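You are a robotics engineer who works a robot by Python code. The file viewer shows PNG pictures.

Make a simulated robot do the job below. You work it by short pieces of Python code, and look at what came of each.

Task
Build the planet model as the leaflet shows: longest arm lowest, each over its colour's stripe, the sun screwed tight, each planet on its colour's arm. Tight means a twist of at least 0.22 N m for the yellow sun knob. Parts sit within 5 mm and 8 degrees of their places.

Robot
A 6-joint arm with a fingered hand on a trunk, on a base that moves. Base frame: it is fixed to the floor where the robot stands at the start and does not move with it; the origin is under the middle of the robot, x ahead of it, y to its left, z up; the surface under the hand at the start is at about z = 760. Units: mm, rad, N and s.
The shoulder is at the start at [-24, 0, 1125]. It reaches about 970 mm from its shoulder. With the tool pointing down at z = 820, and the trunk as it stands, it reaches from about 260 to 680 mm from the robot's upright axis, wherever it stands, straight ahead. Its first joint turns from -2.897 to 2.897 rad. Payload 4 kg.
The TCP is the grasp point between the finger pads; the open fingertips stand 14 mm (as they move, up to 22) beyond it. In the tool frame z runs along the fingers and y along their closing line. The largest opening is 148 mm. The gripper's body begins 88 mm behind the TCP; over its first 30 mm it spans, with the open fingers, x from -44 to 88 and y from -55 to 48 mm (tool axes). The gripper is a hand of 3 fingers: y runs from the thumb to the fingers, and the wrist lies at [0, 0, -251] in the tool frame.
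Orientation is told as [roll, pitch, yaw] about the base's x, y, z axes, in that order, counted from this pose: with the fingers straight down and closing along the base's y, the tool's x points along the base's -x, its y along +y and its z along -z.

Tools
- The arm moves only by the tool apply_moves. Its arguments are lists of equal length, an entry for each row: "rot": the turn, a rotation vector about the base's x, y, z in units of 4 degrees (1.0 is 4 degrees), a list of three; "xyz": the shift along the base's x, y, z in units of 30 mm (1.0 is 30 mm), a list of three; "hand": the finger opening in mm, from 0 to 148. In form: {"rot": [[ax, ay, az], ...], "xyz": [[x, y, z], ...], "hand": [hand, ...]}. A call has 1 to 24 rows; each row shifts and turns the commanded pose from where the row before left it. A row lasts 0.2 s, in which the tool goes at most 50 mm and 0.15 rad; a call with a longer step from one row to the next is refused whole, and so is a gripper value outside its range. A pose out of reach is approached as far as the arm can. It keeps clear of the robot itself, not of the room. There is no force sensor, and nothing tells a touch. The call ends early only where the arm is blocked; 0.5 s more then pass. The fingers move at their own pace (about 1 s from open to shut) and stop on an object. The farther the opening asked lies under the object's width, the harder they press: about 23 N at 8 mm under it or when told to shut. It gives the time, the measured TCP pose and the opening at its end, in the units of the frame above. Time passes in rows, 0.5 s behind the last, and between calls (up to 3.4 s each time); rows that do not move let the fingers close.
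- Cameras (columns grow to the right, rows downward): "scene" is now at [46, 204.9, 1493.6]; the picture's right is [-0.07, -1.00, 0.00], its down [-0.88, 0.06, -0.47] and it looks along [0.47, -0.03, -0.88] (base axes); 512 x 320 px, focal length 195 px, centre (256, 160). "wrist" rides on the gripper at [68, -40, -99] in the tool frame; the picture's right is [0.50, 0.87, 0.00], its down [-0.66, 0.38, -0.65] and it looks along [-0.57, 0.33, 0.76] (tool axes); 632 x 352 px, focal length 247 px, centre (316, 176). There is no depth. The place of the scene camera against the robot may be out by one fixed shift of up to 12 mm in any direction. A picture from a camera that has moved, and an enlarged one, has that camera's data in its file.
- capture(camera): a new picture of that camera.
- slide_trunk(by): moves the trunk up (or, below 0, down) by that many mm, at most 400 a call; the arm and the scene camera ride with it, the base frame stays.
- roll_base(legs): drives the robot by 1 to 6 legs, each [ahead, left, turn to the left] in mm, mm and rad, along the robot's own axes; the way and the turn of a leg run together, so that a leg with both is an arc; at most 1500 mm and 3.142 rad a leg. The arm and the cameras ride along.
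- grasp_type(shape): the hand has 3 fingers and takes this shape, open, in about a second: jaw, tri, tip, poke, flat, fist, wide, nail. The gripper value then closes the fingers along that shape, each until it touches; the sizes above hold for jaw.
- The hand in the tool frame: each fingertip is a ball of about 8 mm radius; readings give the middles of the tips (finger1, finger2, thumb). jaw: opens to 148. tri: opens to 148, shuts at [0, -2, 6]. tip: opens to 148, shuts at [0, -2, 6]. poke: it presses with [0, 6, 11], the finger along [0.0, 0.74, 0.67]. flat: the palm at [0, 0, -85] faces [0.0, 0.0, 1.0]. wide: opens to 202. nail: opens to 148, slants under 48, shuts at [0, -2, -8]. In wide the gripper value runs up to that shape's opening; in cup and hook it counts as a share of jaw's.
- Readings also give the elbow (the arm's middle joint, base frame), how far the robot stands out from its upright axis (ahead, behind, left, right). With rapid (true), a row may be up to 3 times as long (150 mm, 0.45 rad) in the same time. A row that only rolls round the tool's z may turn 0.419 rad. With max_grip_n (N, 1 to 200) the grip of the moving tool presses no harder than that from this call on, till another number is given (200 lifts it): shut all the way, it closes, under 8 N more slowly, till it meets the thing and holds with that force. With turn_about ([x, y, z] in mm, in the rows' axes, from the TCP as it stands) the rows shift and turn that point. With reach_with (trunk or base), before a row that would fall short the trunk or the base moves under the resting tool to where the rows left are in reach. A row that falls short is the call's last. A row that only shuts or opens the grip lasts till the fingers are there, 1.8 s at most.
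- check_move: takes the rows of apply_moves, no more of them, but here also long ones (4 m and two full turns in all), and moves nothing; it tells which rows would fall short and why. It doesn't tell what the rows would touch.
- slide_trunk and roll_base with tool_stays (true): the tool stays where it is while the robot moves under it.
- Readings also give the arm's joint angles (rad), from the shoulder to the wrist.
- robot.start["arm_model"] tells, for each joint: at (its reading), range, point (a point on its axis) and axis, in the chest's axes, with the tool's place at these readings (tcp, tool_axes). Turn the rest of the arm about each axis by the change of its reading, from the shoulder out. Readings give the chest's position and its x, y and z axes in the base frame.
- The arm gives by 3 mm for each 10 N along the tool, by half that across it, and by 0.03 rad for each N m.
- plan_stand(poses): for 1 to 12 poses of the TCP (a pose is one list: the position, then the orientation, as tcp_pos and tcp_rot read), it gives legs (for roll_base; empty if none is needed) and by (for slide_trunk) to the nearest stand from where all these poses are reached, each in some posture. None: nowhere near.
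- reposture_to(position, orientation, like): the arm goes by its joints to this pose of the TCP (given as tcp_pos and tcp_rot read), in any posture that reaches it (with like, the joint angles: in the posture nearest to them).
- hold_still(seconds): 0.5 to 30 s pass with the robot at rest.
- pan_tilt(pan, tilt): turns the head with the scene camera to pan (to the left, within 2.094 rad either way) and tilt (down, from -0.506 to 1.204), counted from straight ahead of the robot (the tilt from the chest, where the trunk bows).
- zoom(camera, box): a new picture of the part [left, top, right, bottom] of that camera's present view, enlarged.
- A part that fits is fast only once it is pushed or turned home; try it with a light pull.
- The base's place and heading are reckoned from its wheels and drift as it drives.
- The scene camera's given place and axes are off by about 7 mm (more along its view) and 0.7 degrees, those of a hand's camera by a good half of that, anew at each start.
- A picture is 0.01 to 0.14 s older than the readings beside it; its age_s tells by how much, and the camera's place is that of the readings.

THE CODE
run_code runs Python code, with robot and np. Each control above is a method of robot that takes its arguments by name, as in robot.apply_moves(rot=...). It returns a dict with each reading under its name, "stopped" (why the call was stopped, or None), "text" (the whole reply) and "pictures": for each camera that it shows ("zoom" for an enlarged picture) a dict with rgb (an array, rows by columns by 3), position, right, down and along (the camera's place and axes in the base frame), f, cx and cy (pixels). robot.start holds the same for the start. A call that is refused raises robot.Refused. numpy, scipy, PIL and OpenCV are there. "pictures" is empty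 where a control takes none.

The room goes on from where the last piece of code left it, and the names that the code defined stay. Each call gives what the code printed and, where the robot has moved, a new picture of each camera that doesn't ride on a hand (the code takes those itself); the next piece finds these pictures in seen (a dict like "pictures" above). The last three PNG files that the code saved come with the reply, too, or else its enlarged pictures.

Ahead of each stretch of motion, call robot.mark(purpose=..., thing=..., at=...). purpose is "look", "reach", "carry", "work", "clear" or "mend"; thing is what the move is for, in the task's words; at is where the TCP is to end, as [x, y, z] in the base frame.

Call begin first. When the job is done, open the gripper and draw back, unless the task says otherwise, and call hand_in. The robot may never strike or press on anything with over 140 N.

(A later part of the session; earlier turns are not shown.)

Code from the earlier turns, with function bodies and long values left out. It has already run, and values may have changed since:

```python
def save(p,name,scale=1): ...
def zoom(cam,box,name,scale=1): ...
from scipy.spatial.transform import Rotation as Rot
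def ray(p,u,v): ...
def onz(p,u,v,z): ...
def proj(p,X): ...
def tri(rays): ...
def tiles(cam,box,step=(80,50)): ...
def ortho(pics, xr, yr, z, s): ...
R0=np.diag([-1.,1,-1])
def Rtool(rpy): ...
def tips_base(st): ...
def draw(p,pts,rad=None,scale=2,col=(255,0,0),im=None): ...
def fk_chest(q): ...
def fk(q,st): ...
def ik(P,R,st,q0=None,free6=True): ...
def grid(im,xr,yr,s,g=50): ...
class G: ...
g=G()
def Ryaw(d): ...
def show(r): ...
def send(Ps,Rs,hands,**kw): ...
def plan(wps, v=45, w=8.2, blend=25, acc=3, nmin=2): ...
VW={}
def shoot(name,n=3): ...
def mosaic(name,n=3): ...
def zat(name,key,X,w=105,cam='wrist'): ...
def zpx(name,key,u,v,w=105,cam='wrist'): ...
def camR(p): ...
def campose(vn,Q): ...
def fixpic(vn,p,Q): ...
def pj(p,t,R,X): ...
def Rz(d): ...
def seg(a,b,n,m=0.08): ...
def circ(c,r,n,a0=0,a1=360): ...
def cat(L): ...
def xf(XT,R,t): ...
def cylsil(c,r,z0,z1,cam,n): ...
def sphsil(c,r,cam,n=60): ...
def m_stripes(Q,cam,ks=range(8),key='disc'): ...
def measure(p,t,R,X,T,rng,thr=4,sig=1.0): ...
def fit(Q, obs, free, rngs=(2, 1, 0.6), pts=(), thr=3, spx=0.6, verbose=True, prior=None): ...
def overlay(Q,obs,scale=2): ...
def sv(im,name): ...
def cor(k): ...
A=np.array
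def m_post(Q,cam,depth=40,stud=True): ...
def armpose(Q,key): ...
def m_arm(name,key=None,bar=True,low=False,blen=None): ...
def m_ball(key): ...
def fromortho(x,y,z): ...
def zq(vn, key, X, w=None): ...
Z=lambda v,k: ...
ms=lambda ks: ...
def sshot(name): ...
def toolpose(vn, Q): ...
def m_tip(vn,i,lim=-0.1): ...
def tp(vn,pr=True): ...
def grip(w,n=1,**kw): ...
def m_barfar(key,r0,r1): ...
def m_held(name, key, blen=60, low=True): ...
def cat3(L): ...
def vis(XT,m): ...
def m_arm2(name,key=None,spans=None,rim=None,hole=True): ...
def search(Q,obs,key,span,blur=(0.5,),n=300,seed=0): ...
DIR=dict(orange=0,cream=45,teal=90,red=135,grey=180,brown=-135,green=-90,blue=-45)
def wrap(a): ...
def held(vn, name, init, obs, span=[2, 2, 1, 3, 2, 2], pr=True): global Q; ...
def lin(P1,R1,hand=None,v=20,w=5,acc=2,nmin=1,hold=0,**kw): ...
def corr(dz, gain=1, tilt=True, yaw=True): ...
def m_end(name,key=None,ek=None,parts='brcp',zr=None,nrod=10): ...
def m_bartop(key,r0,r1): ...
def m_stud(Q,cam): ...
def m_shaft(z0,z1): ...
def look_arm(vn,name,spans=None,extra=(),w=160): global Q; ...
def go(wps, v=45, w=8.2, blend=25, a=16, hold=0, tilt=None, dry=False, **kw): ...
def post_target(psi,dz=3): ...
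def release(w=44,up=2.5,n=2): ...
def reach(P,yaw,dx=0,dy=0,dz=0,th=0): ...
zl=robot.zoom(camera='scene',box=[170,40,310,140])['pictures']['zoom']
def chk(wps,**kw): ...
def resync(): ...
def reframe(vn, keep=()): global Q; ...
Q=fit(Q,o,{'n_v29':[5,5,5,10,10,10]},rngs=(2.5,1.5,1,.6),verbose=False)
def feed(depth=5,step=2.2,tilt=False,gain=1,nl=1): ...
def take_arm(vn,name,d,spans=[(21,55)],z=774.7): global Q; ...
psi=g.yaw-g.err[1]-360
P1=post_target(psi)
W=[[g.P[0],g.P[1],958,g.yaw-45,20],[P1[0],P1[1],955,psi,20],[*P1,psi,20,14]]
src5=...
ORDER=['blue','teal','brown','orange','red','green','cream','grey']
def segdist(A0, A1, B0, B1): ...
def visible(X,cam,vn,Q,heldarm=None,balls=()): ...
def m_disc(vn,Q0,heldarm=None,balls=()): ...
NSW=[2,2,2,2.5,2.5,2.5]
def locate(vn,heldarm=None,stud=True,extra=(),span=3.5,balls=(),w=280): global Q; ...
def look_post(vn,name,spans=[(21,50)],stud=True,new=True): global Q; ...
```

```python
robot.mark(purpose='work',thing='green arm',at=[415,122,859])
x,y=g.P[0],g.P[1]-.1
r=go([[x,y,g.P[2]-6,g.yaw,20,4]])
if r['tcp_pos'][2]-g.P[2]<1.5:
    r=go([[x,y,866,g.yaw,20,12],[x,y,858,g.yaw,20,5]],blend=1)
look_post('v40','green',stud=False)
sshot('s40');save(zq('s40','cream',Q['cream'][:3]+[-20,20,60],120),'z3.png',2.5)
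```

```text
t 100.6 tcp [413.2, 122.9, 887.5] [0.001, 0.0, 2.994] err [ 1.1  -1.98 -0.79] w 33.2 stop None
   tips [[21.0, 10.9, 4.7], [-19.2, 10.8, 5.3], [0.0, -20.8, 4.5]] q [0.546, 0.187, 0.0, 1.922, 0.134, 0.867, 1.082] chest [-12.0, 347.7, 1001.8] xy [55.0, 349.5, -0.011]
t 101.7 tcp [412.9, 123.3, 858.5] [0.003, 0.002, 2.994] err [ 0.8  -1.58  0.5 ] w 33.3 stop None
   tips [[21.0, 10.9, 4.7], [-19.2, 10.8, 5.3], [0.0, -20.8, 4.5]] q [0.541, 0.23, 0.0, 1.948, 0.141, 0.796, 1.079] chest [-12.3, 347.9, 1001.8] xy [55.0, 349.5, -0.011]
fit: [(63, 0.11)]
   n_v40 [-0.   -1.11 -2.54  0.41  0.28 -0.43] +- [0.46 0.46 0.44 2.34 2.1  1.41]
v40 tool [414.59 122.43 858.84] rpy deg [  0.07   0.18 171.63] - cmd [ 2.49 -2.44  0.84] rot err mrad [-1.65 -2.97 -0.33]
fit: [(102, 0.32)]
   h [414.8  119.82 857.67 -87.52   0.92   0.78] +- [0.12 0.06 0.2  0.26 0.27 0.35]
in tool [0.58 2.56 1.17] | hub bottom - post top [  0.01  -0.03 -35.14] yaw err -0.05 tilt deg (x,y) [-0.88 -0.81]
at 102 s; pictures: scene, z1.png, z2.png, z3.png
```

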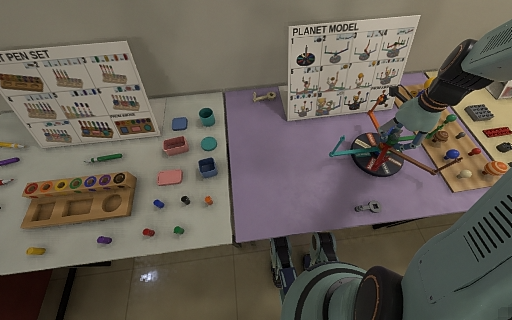

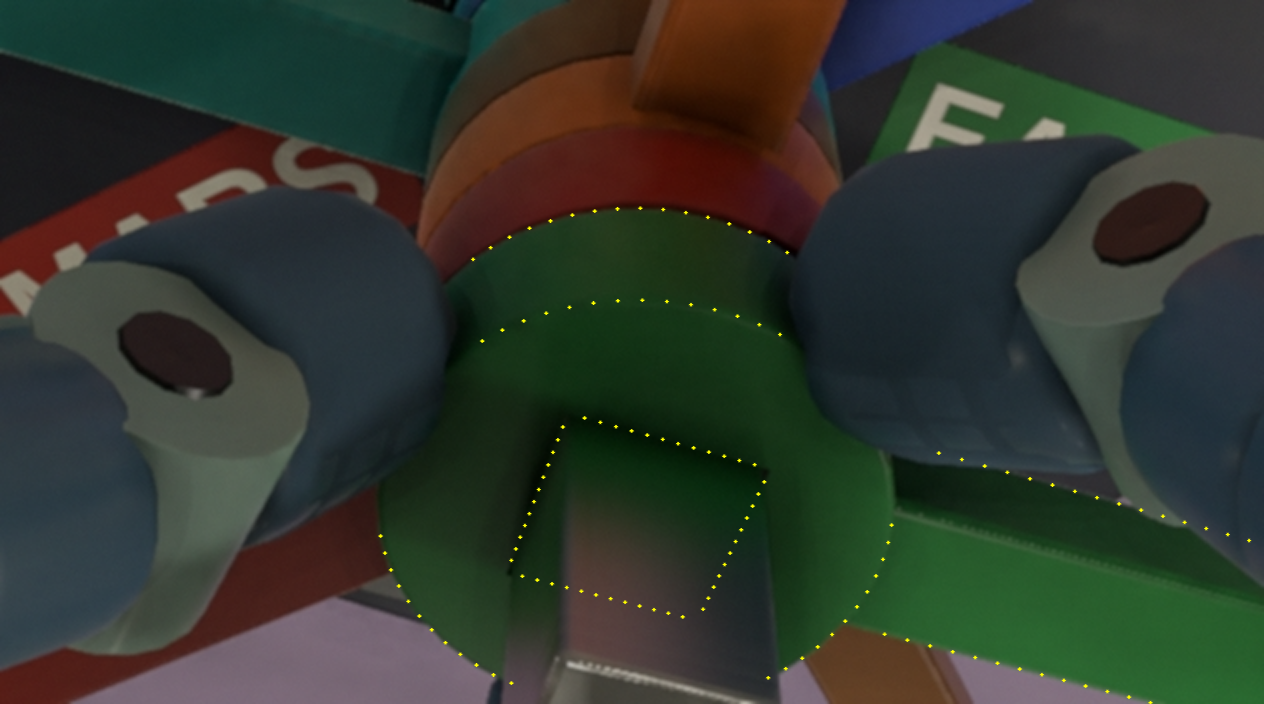

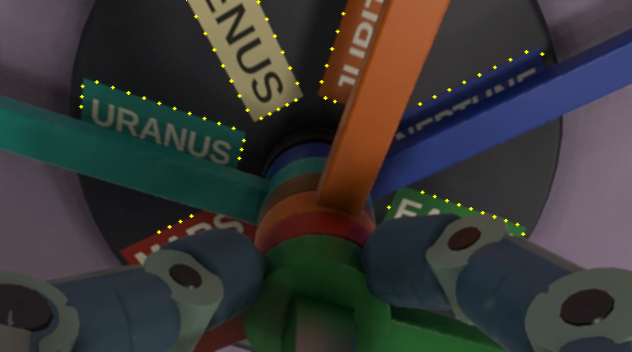

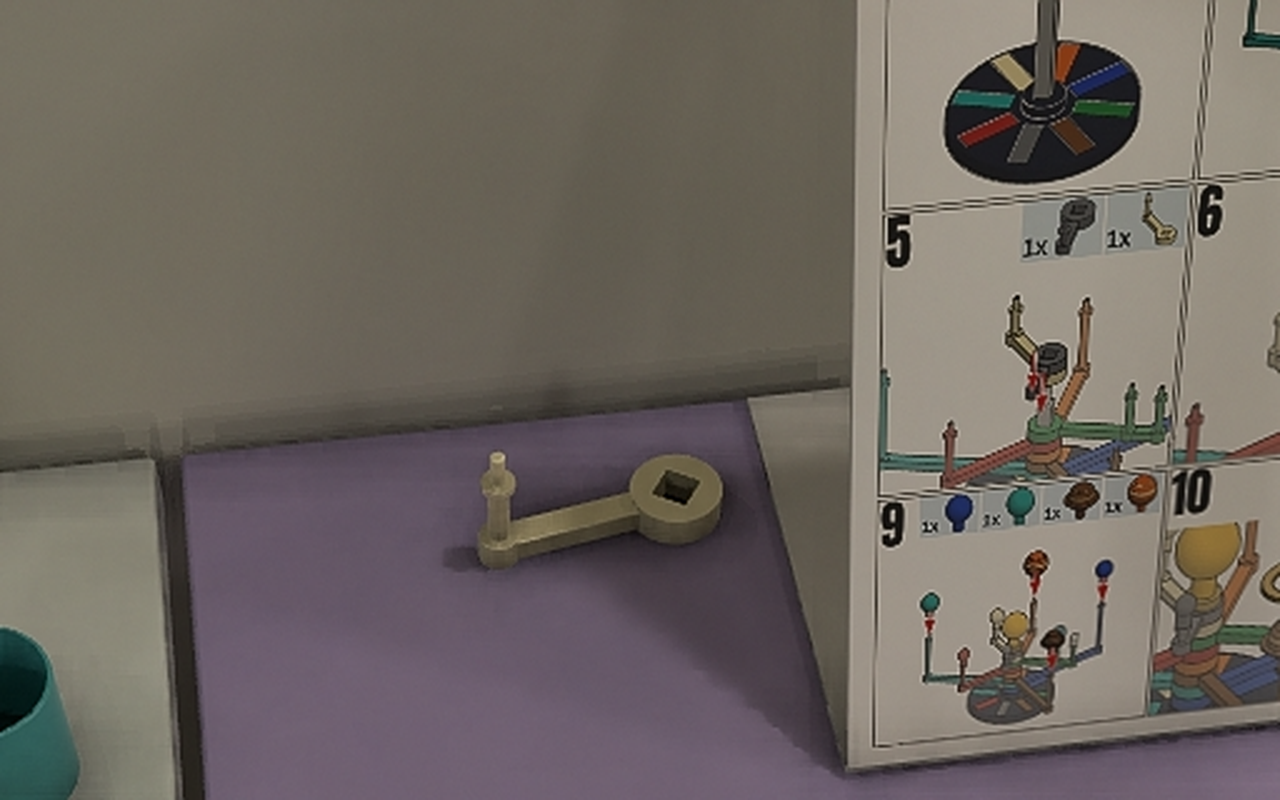

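```python
g.nplaced=6
pc=fixpic('s40',Z('s40','cream'),Q)
o=[('s40',Z('s40','cream'),m_arm2('cream')),('s40',Z('s40','cream'),m_end('cream'))]
print(Q['cream']);Q=search(Q,o,'cream',[5,5,0,3],blur=(1.2,.5));Q=fit(Q,o,{'cream':[5,5,0,5]},rngs=(1,.6))
for nm,uv in (('stand back',(748,400)),('stand front',(846,770)),('table corner',(185,457))): print(nm,onz(pc,uv[0]/2.5,uv[1]/2.5,760))
s40=fixpic('s40',VW['s40']['full'],Q);zl0=fixpic('s17',zl,Q)
z=robot.zoom(camera='scene',box=[250,0,440,125])['pictures']['zoom'];save(z,'z1.png',2.5);zt=z
save(VW['v0']['mos'],'z2.png',.8)
```

```text
[720.49 449.1  771.6  103.82]
fit: [(181, 0.15), (96, 0.34)]
   cream [718.54 450.32 771.6  103.74] +- [0.17 0.12 0.26]
stand back [776.14 413.49 760.  ]
stand front [586.18 403.42 760.  ]
table corner [764.71 640.58 760.  ]
at 102 s; pictures: z1.png, z2.png
```

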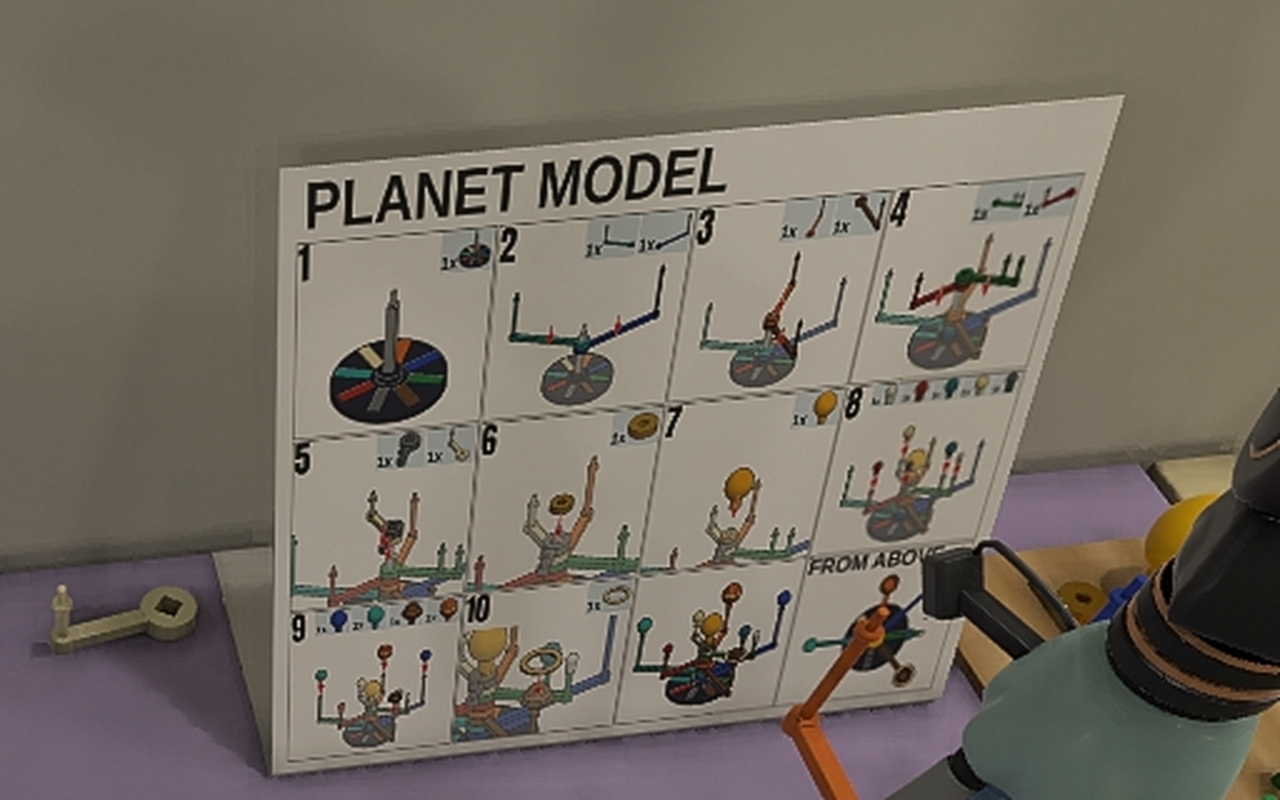

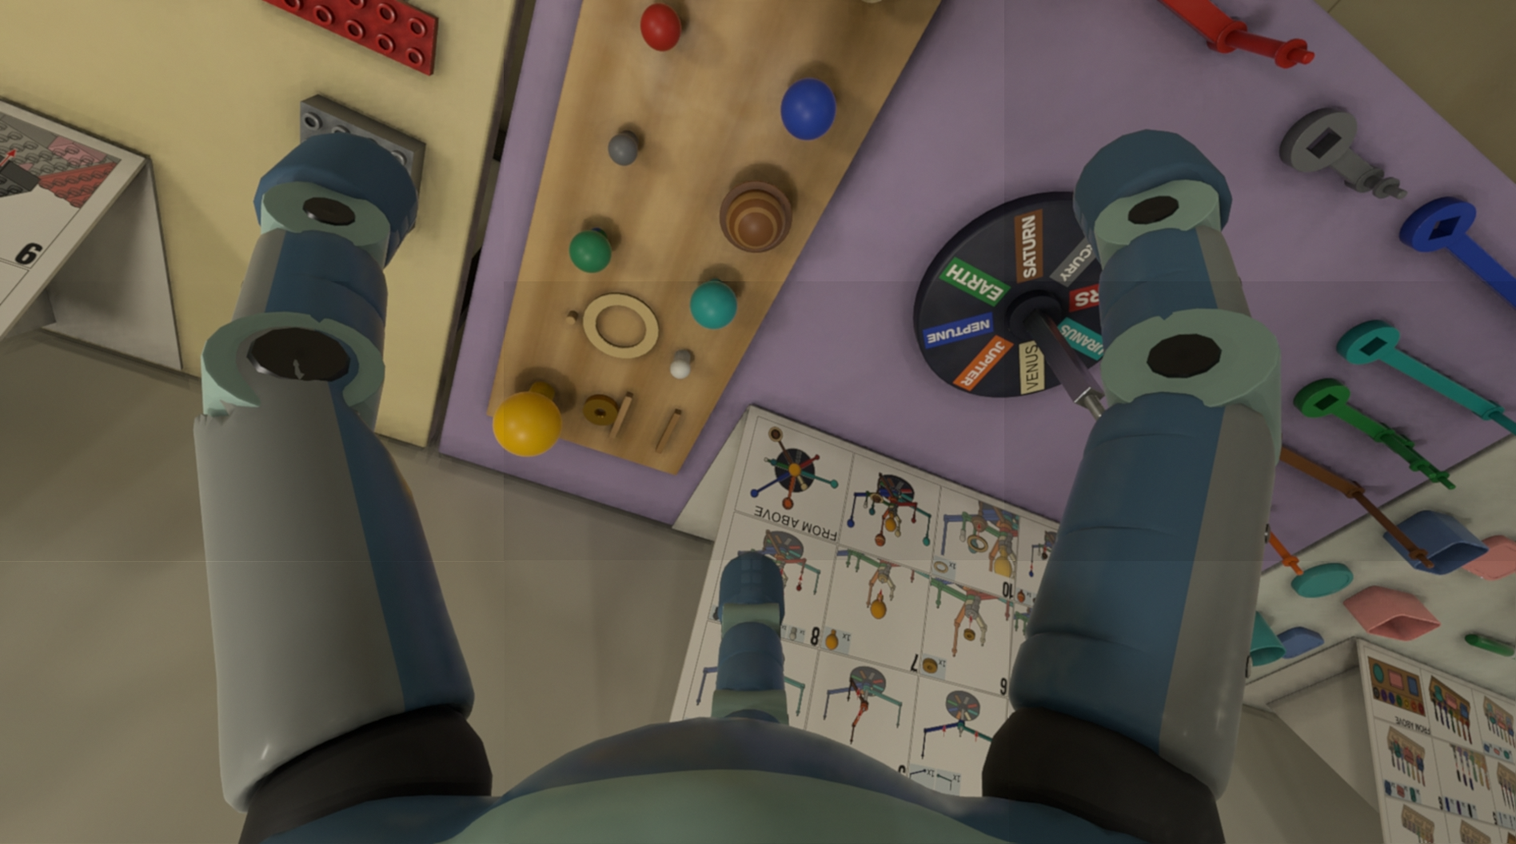

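```python
print('leaflet top left',tri([ray(fixpic('s40',zt,Q),280/2.5,168/2.5),ray(fixpic('s17',zl,Q),233/2.5,147/2.5)]))
h=Q['cream'];psi=h[3]-180;Pg=h[:3]-Ryaw(psi)@[-43.5,-6,0];print(Pg,psi)
robot.mark(purpose='clear',thing='green arm',at=[415,122,950])
release(w=46,up=1.5)
W=[[g.P[0],g.P[1],955,g.yaw,46],[590,490,915,psi,33],[Pg[0]-6,Pg[1]+1,862,psi,33,30],[Pg[0],Pg[1]+1,828,psi,33,20]]
chk(W,blend=[30,80,20])
```

```text
leaflet top left (array([ 735.67,  411.33, 1023.53]), [np.float64(0.29881235144081847), np.float64(0.2988123514406854)])
[714.04 494.   771.6 ] -76.2577032729278
t 102.5 tcp [412.3, 124.4, 857.7] [0.003, 0.0, 2.994] err [ 0.2  -0.48 -1.8 ] w 45.6 stop None
   tips [[26.2, 14.3, 4.5], [-24.8, 13.4, 5.1], [-0.5, -28.2, 5.3]] q [0.541, 0.232, 0.0, 1.951, 0.141, 0.792, 1.077] chest [-11.9, 347.6, 1001.7] xy [55.1, 349.5, -0.011]
23 every row is in reach
at 102 s; pictures: scene
```

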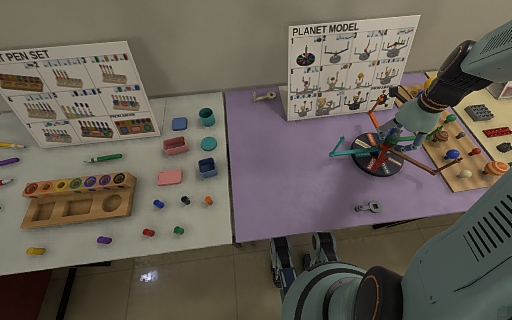

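```python
robot.mark(purpose='reach',thing='cream arm',at=[Pg[0],Pg[1],774])
r=go(W,blend=[30,80,20])
shoot('v41');save(mosaic('v41'),'w.png',.8)
sshot('s41');save(zq('s41','cream',Q['cream'][:3]+[-20,20,120],170),'z3.png',2)
```

```text
t 107.6 tcp [714.2, 494.6, 825.7] [0.0, -0.002, -1.334] err [ 0.16 -0.4  -2.3 ] w 33.1 stop None
   tips [[20.7, 11.8, 5.7], [-21.5, 12.2, 4.1], [0.3, -24.3, 6.0]] q [-0.227, 1.023, 0.0, 0.503, -0.049, 1.422, -0.016] chest [-11.9, 347.7, 1001.8] xy [55.1, 349.5, -0.011]
at 108 s; pictures: scene, w.png, z3.png
```

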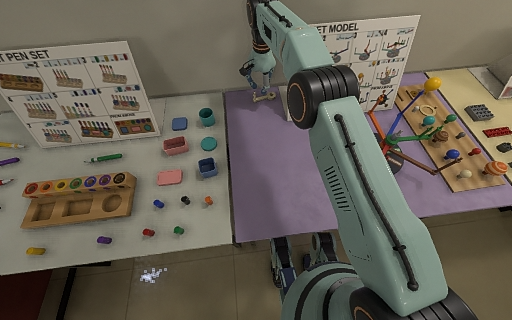

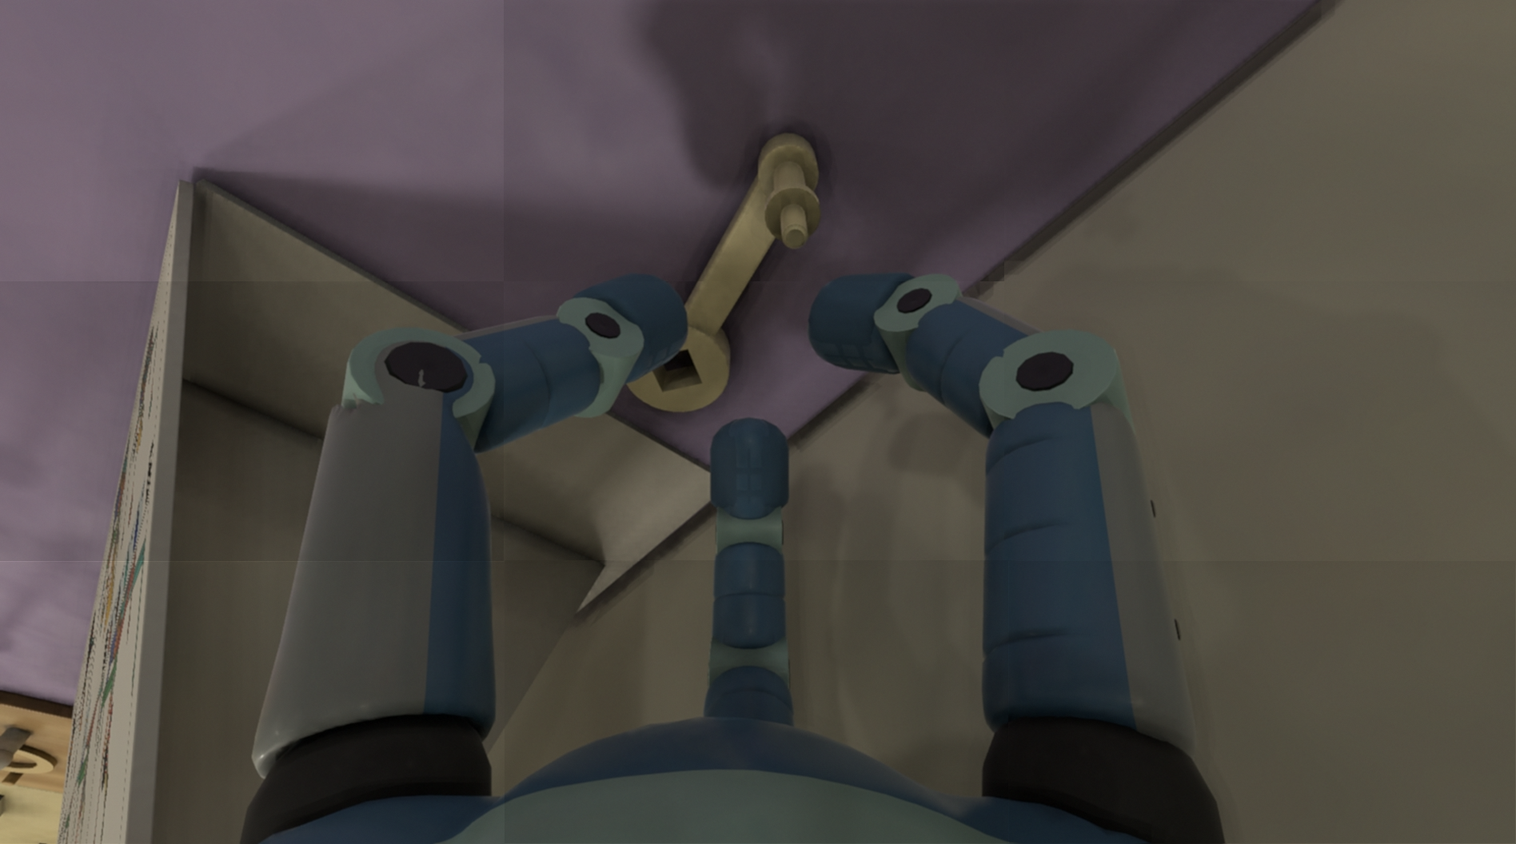

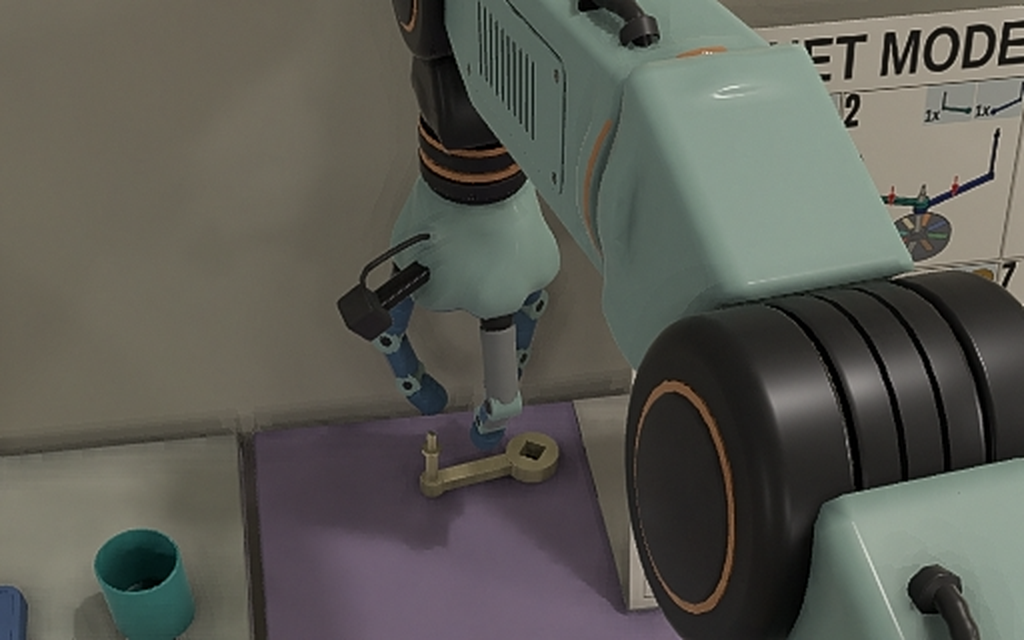

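```python
Q['n_v41']=np.zeros(6);zq('v41','cream',Q['cream'][:3]+Rz(Q['cream'][3])@[35,0,5],240)
def vism(fn,vn,Q0):
    t,R=campose(vn,Q0);o=fn(Q0,t);X=o[0];P,Rt=toolpose(vn,Q0);ok=np.ones(len(X),bool)
    for tip in VW[vn]['st']['fingertips']:
        tip=A(tip,float);e=A([tip[0],tip[1],0]);r=np.linalg.norm(e);e/=r;kn=e*(55.6+(r-29.5)*.5)+[0,0,-43]
        c=P+Rt@tip;far=np.linalg.norm(X-t,axis=1)>np.linalg.norm(c-t)-12
        ok&=(segdist(t,X,c+Rt@e*1.5,P+Rt@kn)>11)
    def f(Q,cam):
        o=fn(Q,cam);return o[0],o[1],(o[2]&ok if len(o)>2 else ok)
    return f
o=[('v41',Z('v41','cream'),vism(m_arm2('cream',spans=[(21,55)]),'v41',Q)),('v41',Z('v41','cream'),m_end('cream',parts='cp'))]
Q0=Q['cream'].copy();Q=search(Q,o,'cream',[4,4,1.5,3],blur=(1,.4));Q=fit(Q,o,{'cream':[5,5,2,5],'e_cream':[.5,1]},rngs=(.8,.5,.3),thr=1.5)
P,R=tp('v41');print(Q['cream']-Q0,'hub in tool',R.T@(Q['cream'][:3]-P),'yaw',Q['cream'][3]-180-np.degrees(np.arctan2((R@R0)[1,0],(R@R0)[0,0])))
sv(overlay(Q,o),'z1.png')
```

```text
fit: [(114, 0.25), (61, 0.44)]
   cream [718.46 452.17 774.02 103.4 ] +- [0.22 0.32 0.48 0.12]
   e_cream [71.4  25.41] +- [0.29 0.44]
v41 tool [713.46 493.63 826.47] rpy deg [  0.01  -0.22 -76.61] - cmd [-0.58 -1.38 -1.53] rot err mrad [-3.77 -1.02 -6.22]
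[-0.08  1.85  2.42 -0.34] hub in tool [-41.28  -4.74  52.61] yaw 0.01713441230062074
at 108 s; pictures: z1.png
```

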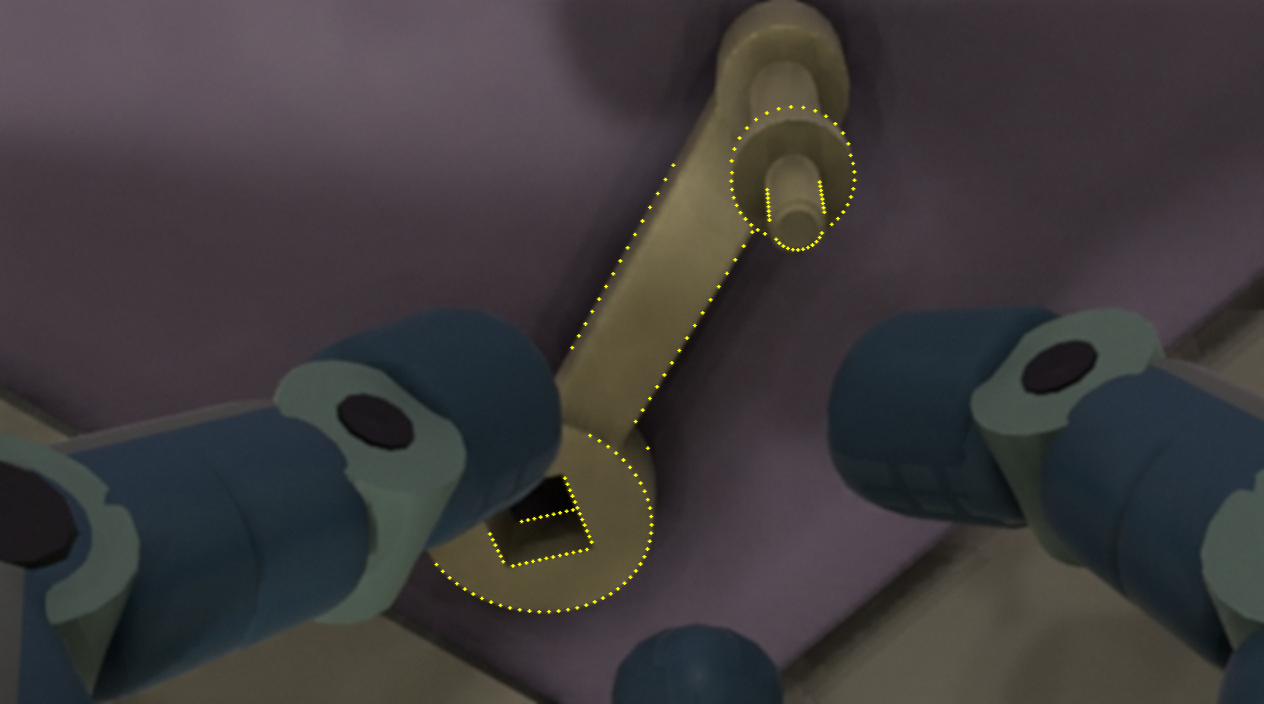

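```python
dxy=g.R@[1.3,1.3,0];x,y=g.P[0]+dxy[0],g.P[1]+dxy[1]
r=go([[x,y,812,g.yaw,33,12],[x,y,776,g.yaw,33,12]],blend=3)
shoot('v42',0);Q['n_v42']=np.zeros(6);zq('v42','cream',Q['cream'][:3]+Rz(Q['cream'][3])@[35,0,5],300)
o=[('v42',Z('v42','cream'),vism(m_arm2('cream',spans=[(21,55)]),'v42',Q)),('v42',Z('v42','cream'),m_end('cream',parts='cp'))]
Q0=Q['cream'].copy();Q=search(Q,o,'cream',[3,3,2.5,2],blur=(1,.4));Q=fit(Q,o,{'cream':[5,5,2,5]},rngs=(.8,.5,.3),thr=1.5)
P,R=tp('v42');print(Q['cream']-Q0,'hub in tool',R.T@(Q['cream'][:3]-P))
sv(overlay(Q,o),'z1.png')
```

```text
t 109.1 tcp [717.0, 495.1, 774.5] [0.0, -0.002, -1.334] err [ 2.01 -1.48 -1.5 ] w 33.2 stop None
   tips [[20.7, 11.8, 5.7], [-21.5, 12.2, 4.1], [0.3, -24.3, 6.0]] q [-0.225, 1.087, 0.0, 0.518, -0.049, 1.342, -0.014] chest [-12.1, 347.6, 1001.8] xy [55.1, 349.5, -0.011]
fit: [(153, 0.33), (60, 0.39)]
   cream [719.4  450.21 772.4  103.42] +- [0.08 0.1  0.14 0.07]
v42 tool [717.18 493.07 774.86] rpy deg [ -0.05  -0.25 -76.51] - cmd [ 2.19 -3.51 -1.14] rot err mrad [-4.37 -0.16 -4.44]
[ 0.94 -1.96 -1.61  0.01] hub in tool [-42.18  -7.83   2.64]
at 109 s; pictures: scene, z1.png
```

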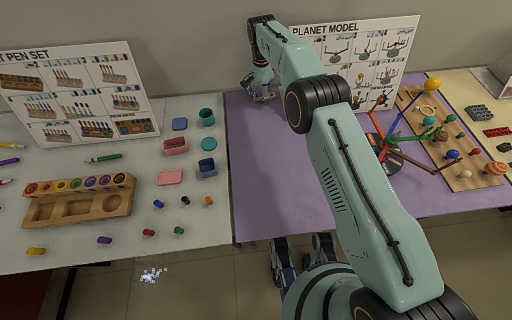

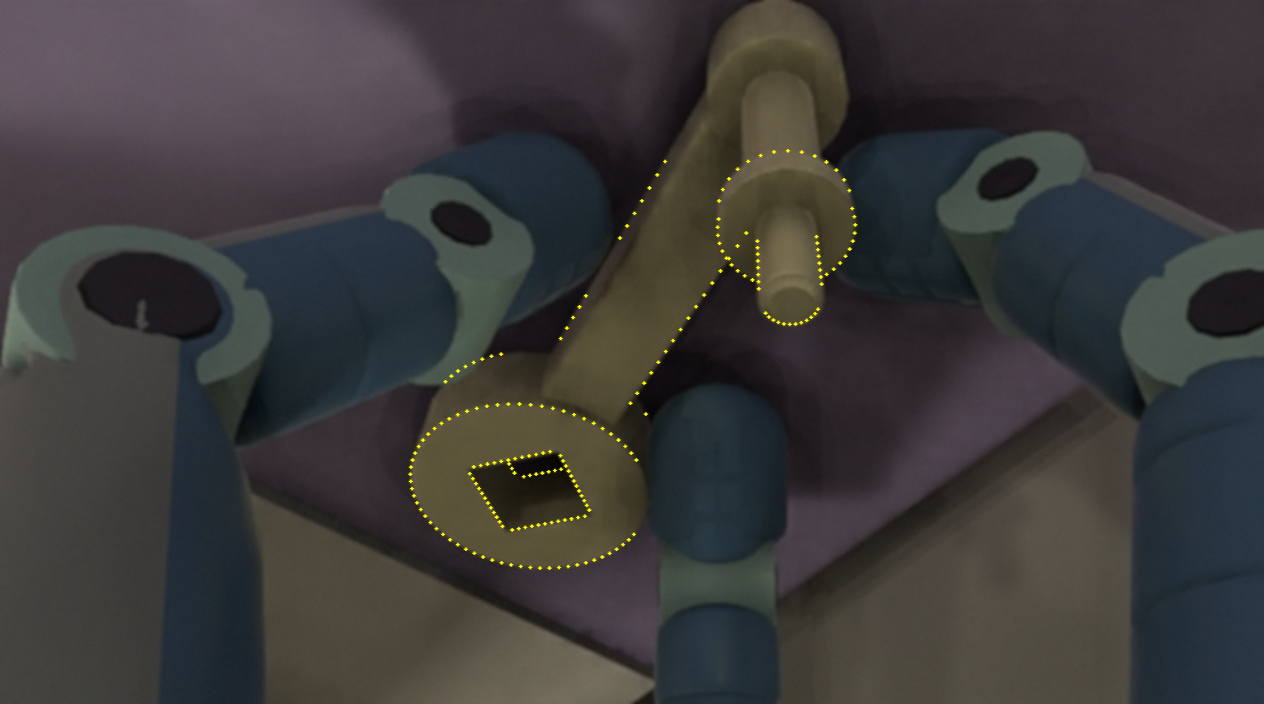

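```python
P1=g.P+g.R@[0,-2,1.5]
r=send([P1,P1],[g.R]*2,[33,0],max_grip_n=20)
def look_bar(vn,stud=False,span=[3,3,2,4,4,3]):
    global Q
    shoot(vn,0);Q['n_'+vn]=np.zeros(6);zpx(vn,'hub',300,185,300)
    if stud: o=locate(vn,None,stud)
    P,R=toolpose(vn,Q);Rh=R@g.inh[1];yaw=np.degrees(np.arctan2(Rh[1,0],Rh[0,0]));rv=np.degrees(Rot.from_matrix(Rz(-yaw)@Rh).as_rotvec());Q['h']=np.r_[P+R@g.inh[0],yaw,rv[0],rv[1]]
    oh=[(vn,Z(vn,'hub'),vism(m_arm2('cream','h',spans=[(21,55)],hole='top'),vn,Q)),(vn,Z(vn,'hub'),m_end('cream','h',parts='cp'))]
    held(vn,'cream',g.inh,oh,span=span);sv(overlay(Q,oh+(o[1:2] if stud else [])),'z1.png')
    if stud: sv(overlay(Q,o[:1],1),'z2.png')
g.inh=(A([-42,-4,2.]),R.T@Rz(Q['cream'][3]))
look_bar('v43')
```

```text
t 109.9 tcp [713.0, 494.2, 774.7] [-0.004, -0.005, -1.335] err [-0.05 -1.9   0.2 ] w 19.8 stop None
   tips [[15.1, 8.8, 6.3], [-16.0, 8.9, 6.4], [-0.3, -16.8, 6.3]] q [-0.225, 1.066, 0.0, 0.56, -0.049, 1.323, -0.012] chest [-12.3, 347.1, 1002.7] xy [55.0, 349.5, -0.011]
fit: [(114, 0.33), (61, 0.41)]
   h [718.89 451.36 773.41 103.51  -0.02  -0.26] +- [0.14 0.23 0.24 0.13 0.22 0.12]
in tool [-42.42  -4.14   2.35] | hub bottom - post top [ 303.92  331.4  -119.41] yaw err 55.98 tilt deg (x,y) [ 0.04 -0.26]
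at 110 s; pictures: scene, z1.png
```

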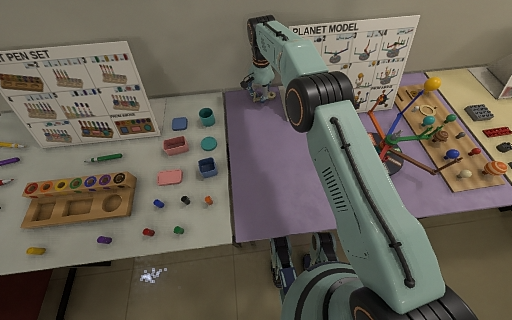

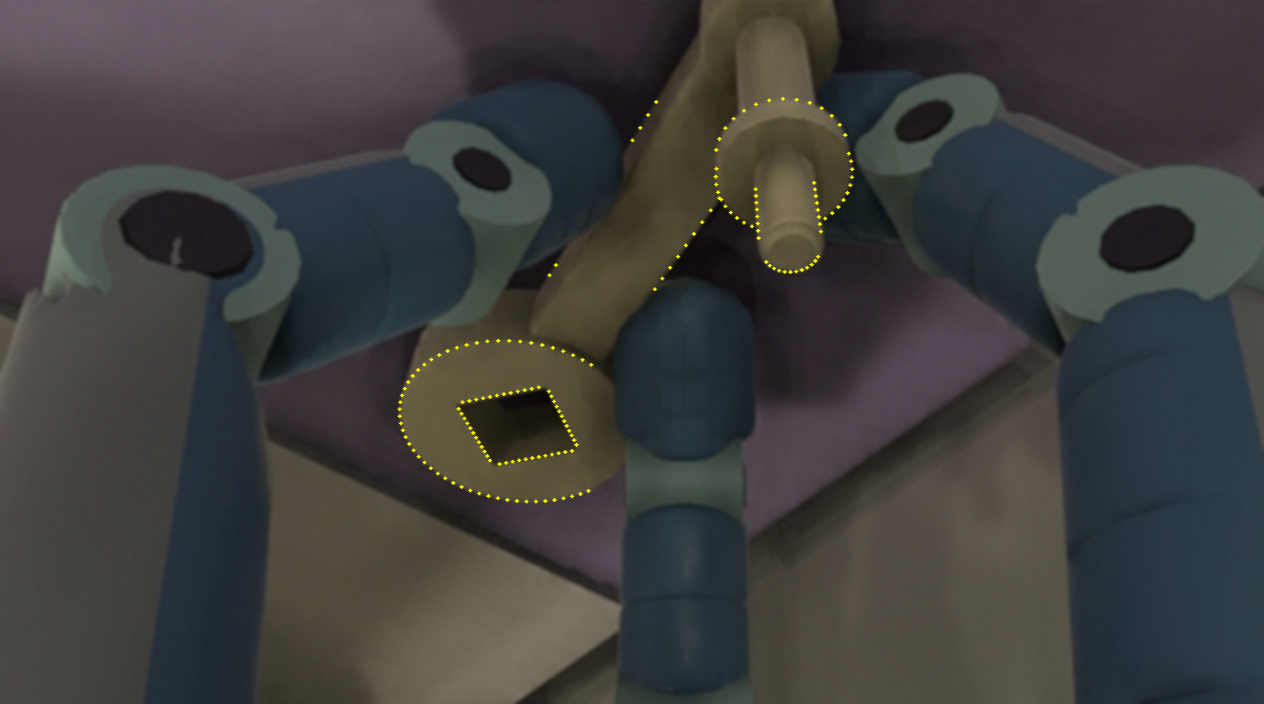

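```python
robot.mark(purpose='carry',thing='cream arm',at=[445,150,872])
r=go([[g.P[0],g.P[1],790,g.yaw,0,8],[g.P[0]-15,g.P[1]+4,815,g.yaw,0,14]],blend=8)
look_bar('v44')
```

```text
t 111.4 tcp [698.0, 499.3, 813.8] [0.003, -0.002, -1.334] err [-0.05 -0.8  -1.2 ] w 15.7 stop None
   tips [[6.5, 6.8, 2.3], [-6.3, 6.2, 3.1], [-0.1, -14.9, 5.2]] q [-0.239, 0.935, 0.0, 0.717, -0.052, 1.295, 0.003] chest [-12.5, 346.9, 1001.7] xy [55.1, 349.5, -0.011]
fit: [(59, 0.76), (38, 0.7)]
   h [704.21 456.18 807.03 105.58   0.68   3.47] +- [0.23 0.34 0.42 0.18 0.4  0.22]
in tool [-41.87  -4.42   6.38] | hub bottom - post top [289.31 335.45 -85.77] yaw err 58.06 tilt deg (x,y) [-0.28  3.52]
at 111 s; pictures: scene, z1.png
```

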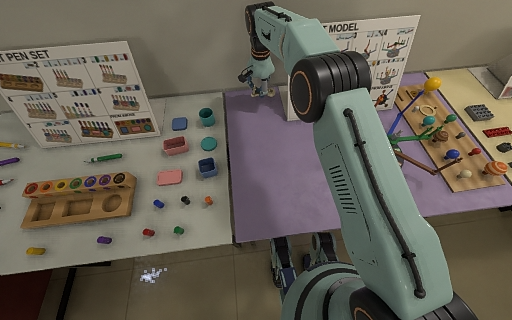

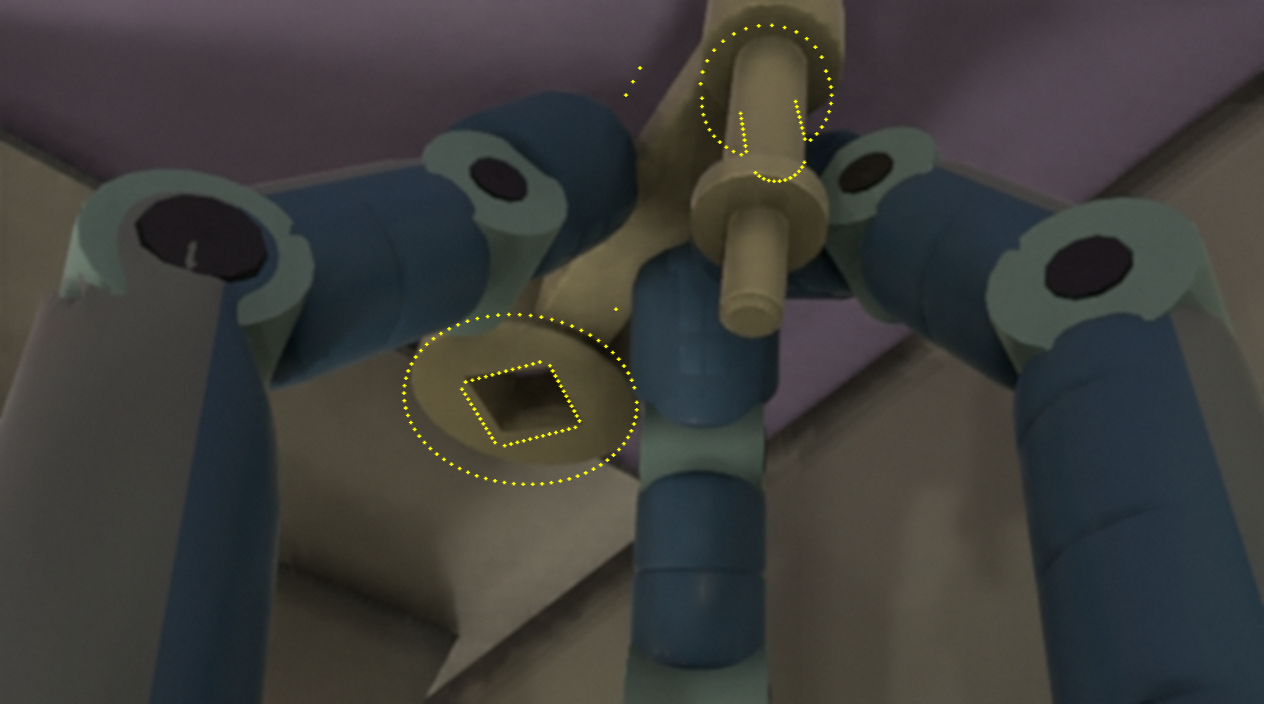

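```python
vn='v44';p=Z(vn,'hub');P,R=toolpose(vn,Q)
Q['h']=np.r_[P+R@[-42,-4,10],103.5,0,-10]
def pts_arm(Q):
    Rh,c=armpose(Q,'h');a=Q['hub'][1]*np.sqrt(2);L_,H_=Q['e_cream']
    return A([[a,0,0],[0,a,0],[-a,0,0],[0,-a,0],[L_,0,H_+11.2],[L_,0,H_]])@Rh.T+c
t,Rc=campose(vn,Q);print(pj(p,t,Rc,pts_arm(Q))*2)
save(p,'z1.png',2);sshot('s44');save(zq('s44','cream',g.P+[0,-15,10],70),'z2.png',2.5)
```

```text
[[552.05 357.52]
 [466.09 366.92]
 [503.66 420.15]
 [585.16 412.51]
 [752.36 330.93]
 [758.8  239.44]]
at 111 s; pictures: z1.png, z2.png
```

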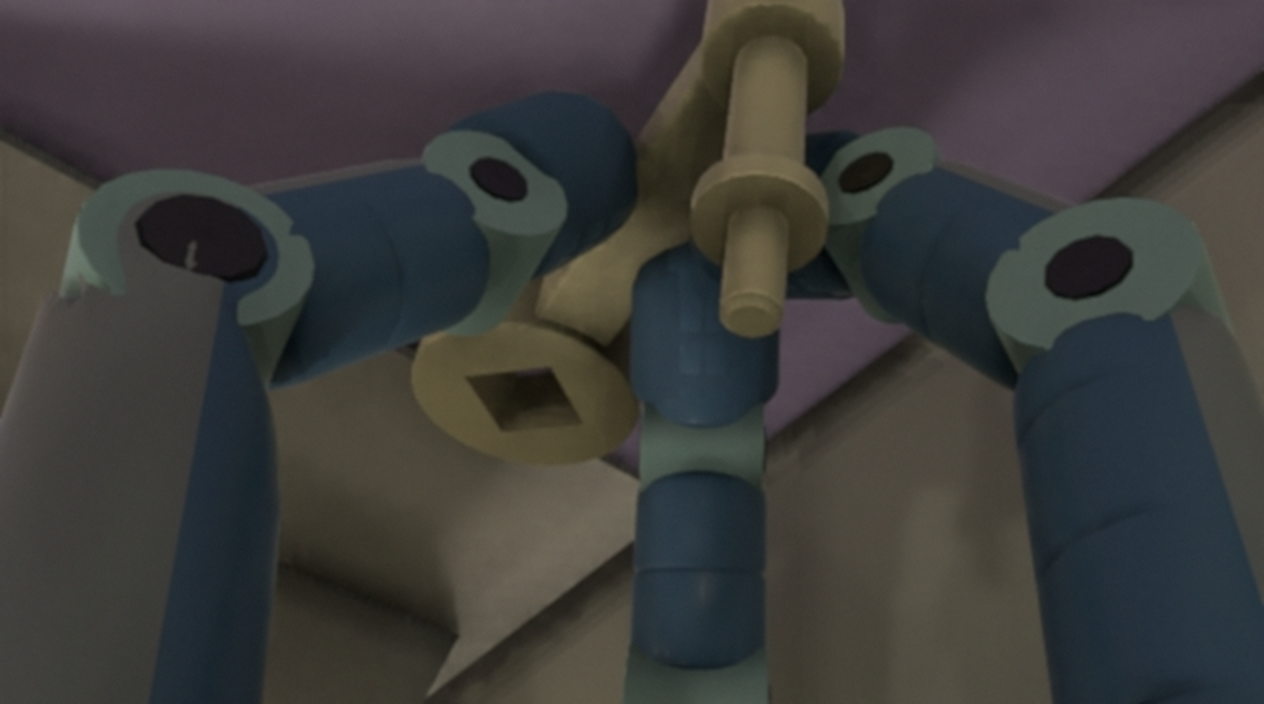

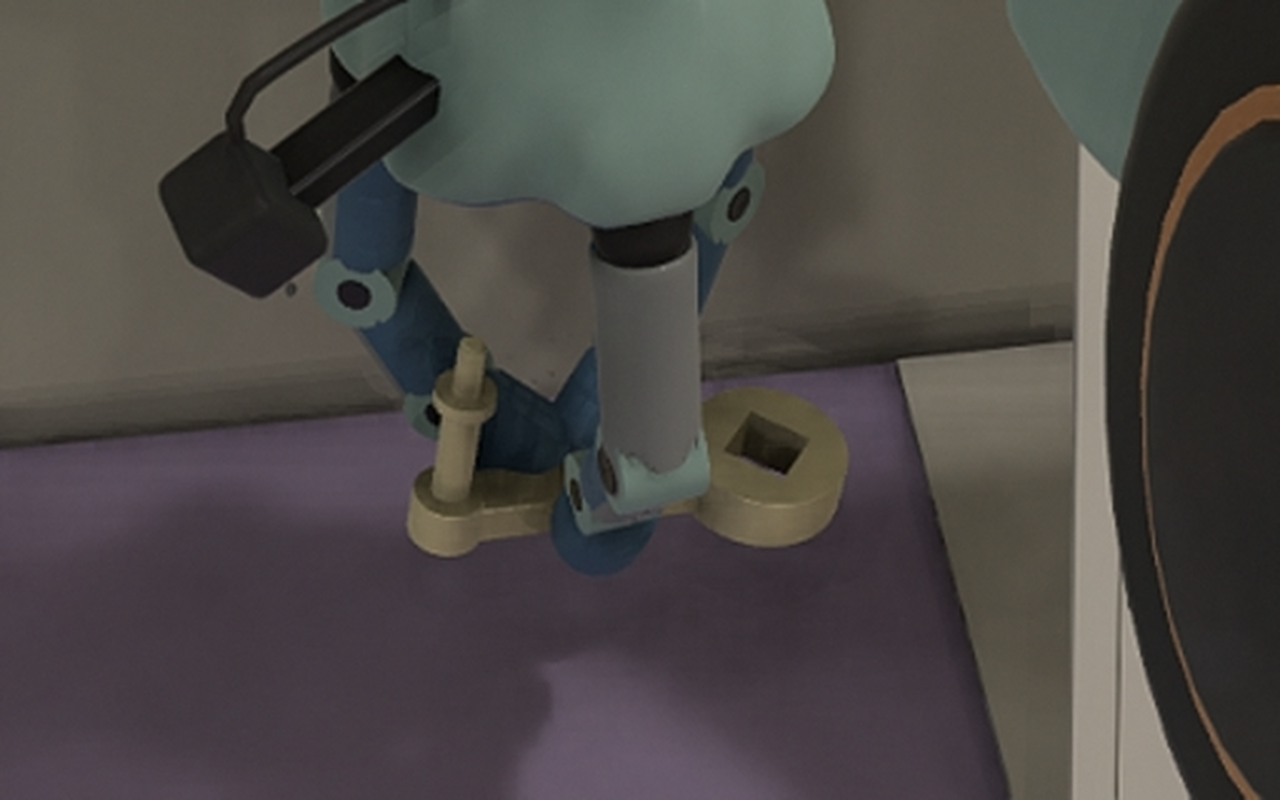

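```python
Q=fit(Q,[],{'h':[10,10,10,20,20,20]},rngs=(1,),pts=[(vn,p,pts_arm,A([(550,367),(467,376),(499,431),(583,424),(752,315),(759,222)])/2)])
oh=[(vn,p,vism(m_arm2('cream','h',spans=[(21,55)],hole='top'),vn,Q)),(vn,p,m_end('cream','h',parts='brcp'))]
Q=fit(Q,oh,dict(h=[5,5,5,5,5,5]),rngs=(1,.6,.35),thr=1.5)
Rh,ch=armpose(Q,'h');g.inh=(R.T@(ch-P),R.T@Rh);print(g.inh[0],'bar middle in tool',g.inh[0]+g.inh[1]@[42,0,-6])
sv(overlay(Q,oh),'z1.png')
```

```text
fit: [(12, 0.54)]
   h [704.17 456.93 806.52 103.59  -1.65  -8.14] +- [0.66 1.11 1.25 0.48 0.81 0.31]
fit: [(106, 0.31), (102, 0.45)]
   h [704.55 456.3  805.74 103.67  -1.14  -8.35] +- [0.13 0.2  0.22 0.11 0.15 0.08]
[-41.83  -4.06   7.67] bar middle in tool [ 0.6  -4.14  7.39]
at 111 s; pictures: z1.png
```

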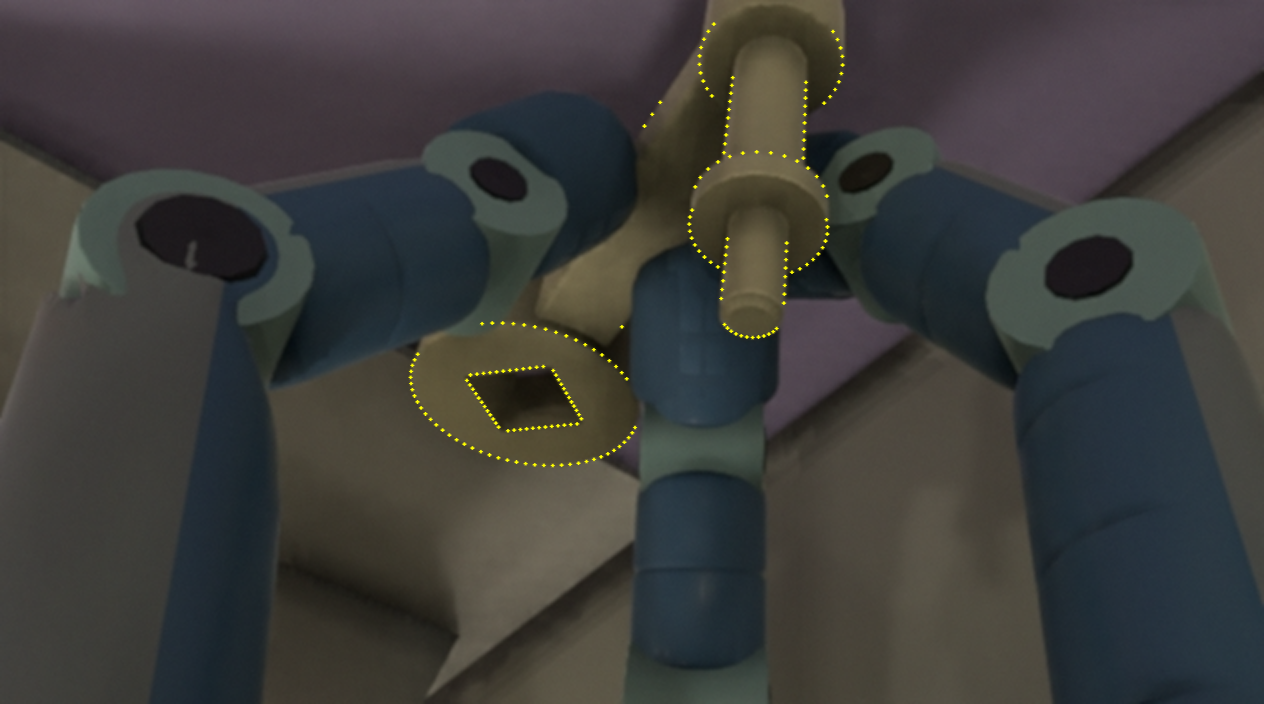

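```python
def look_bar(vn,stud=False,span=[1.5,1.5,2,2,2,4]):
    global Q
    shoot(vn,0);Q['n_'+vn]=np.zeros(6);zpx(vn,'hub',300,175,330)
    if stud: o=locate(vn,None,stud)
    P,R=toolpose(vn,Q);Rh=R@g.inh[1];yaw=np.degrees(np.arctan2(Rh[1,0],Rh[0,0]));rv=np.degrees(Rot.from_matrix(Rz(-yaw)@Rh).as_rotvec());Q['h']=np.r_[P+R@g.inh[0],yaw,rv[0],rv[1]]
    oh=[(vn,Z(vn,'hub'),vism(m_arm2('cream','h',spans=[(21,55)],hole='top'),vn,Q)),(vn,Z(vn,'hub'),m_end('cream','h',parts='brcp'))]
    held(vn,'cream',g.inh,oh,span=span);sv(overlay(Q,oh+(o[1:2] if stud else [])),'z1.png')
    if stud: sv(overlay(Q,o[:1],1),'z2.png')
r=go([[610,500,815,g.yaw,0,22]],a=10)
look_bar('v45')
```

```text
t 113.1 tcp [610.7, 498.5, 813.9] [0.003, -0.002, -1.334] err [ 0.7 -1.5 -1.1] w 14.7 stop None
   tips [[5.8, 6.5, 2.5], [-6.1, 4.7, 3.4], [-0.5, -16.2, 6.1]] q [-0.271, 0.637, 0.0, 1.319, -0.068, 0.993, 0.058] chest [-12.5, 346.9, 1001.7] xy [55.1, 349.5, -0.011]
fit: [(103, 0.3), (100, 0.4)]
   h [617.05 455.18 807.2  103.69   0.09  -7.5 ] +- [0.14 0.22 0.24 0.13 0.16 0.09]
in tool [-41.92  -4.94   7.79] | hub bottom - post top [201.71 336.64 -85.52] yaw err 56.16 tilt deg (x,y) [ 1.86 -7.25]
at 113 s; pictures: scene, z1.png
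```

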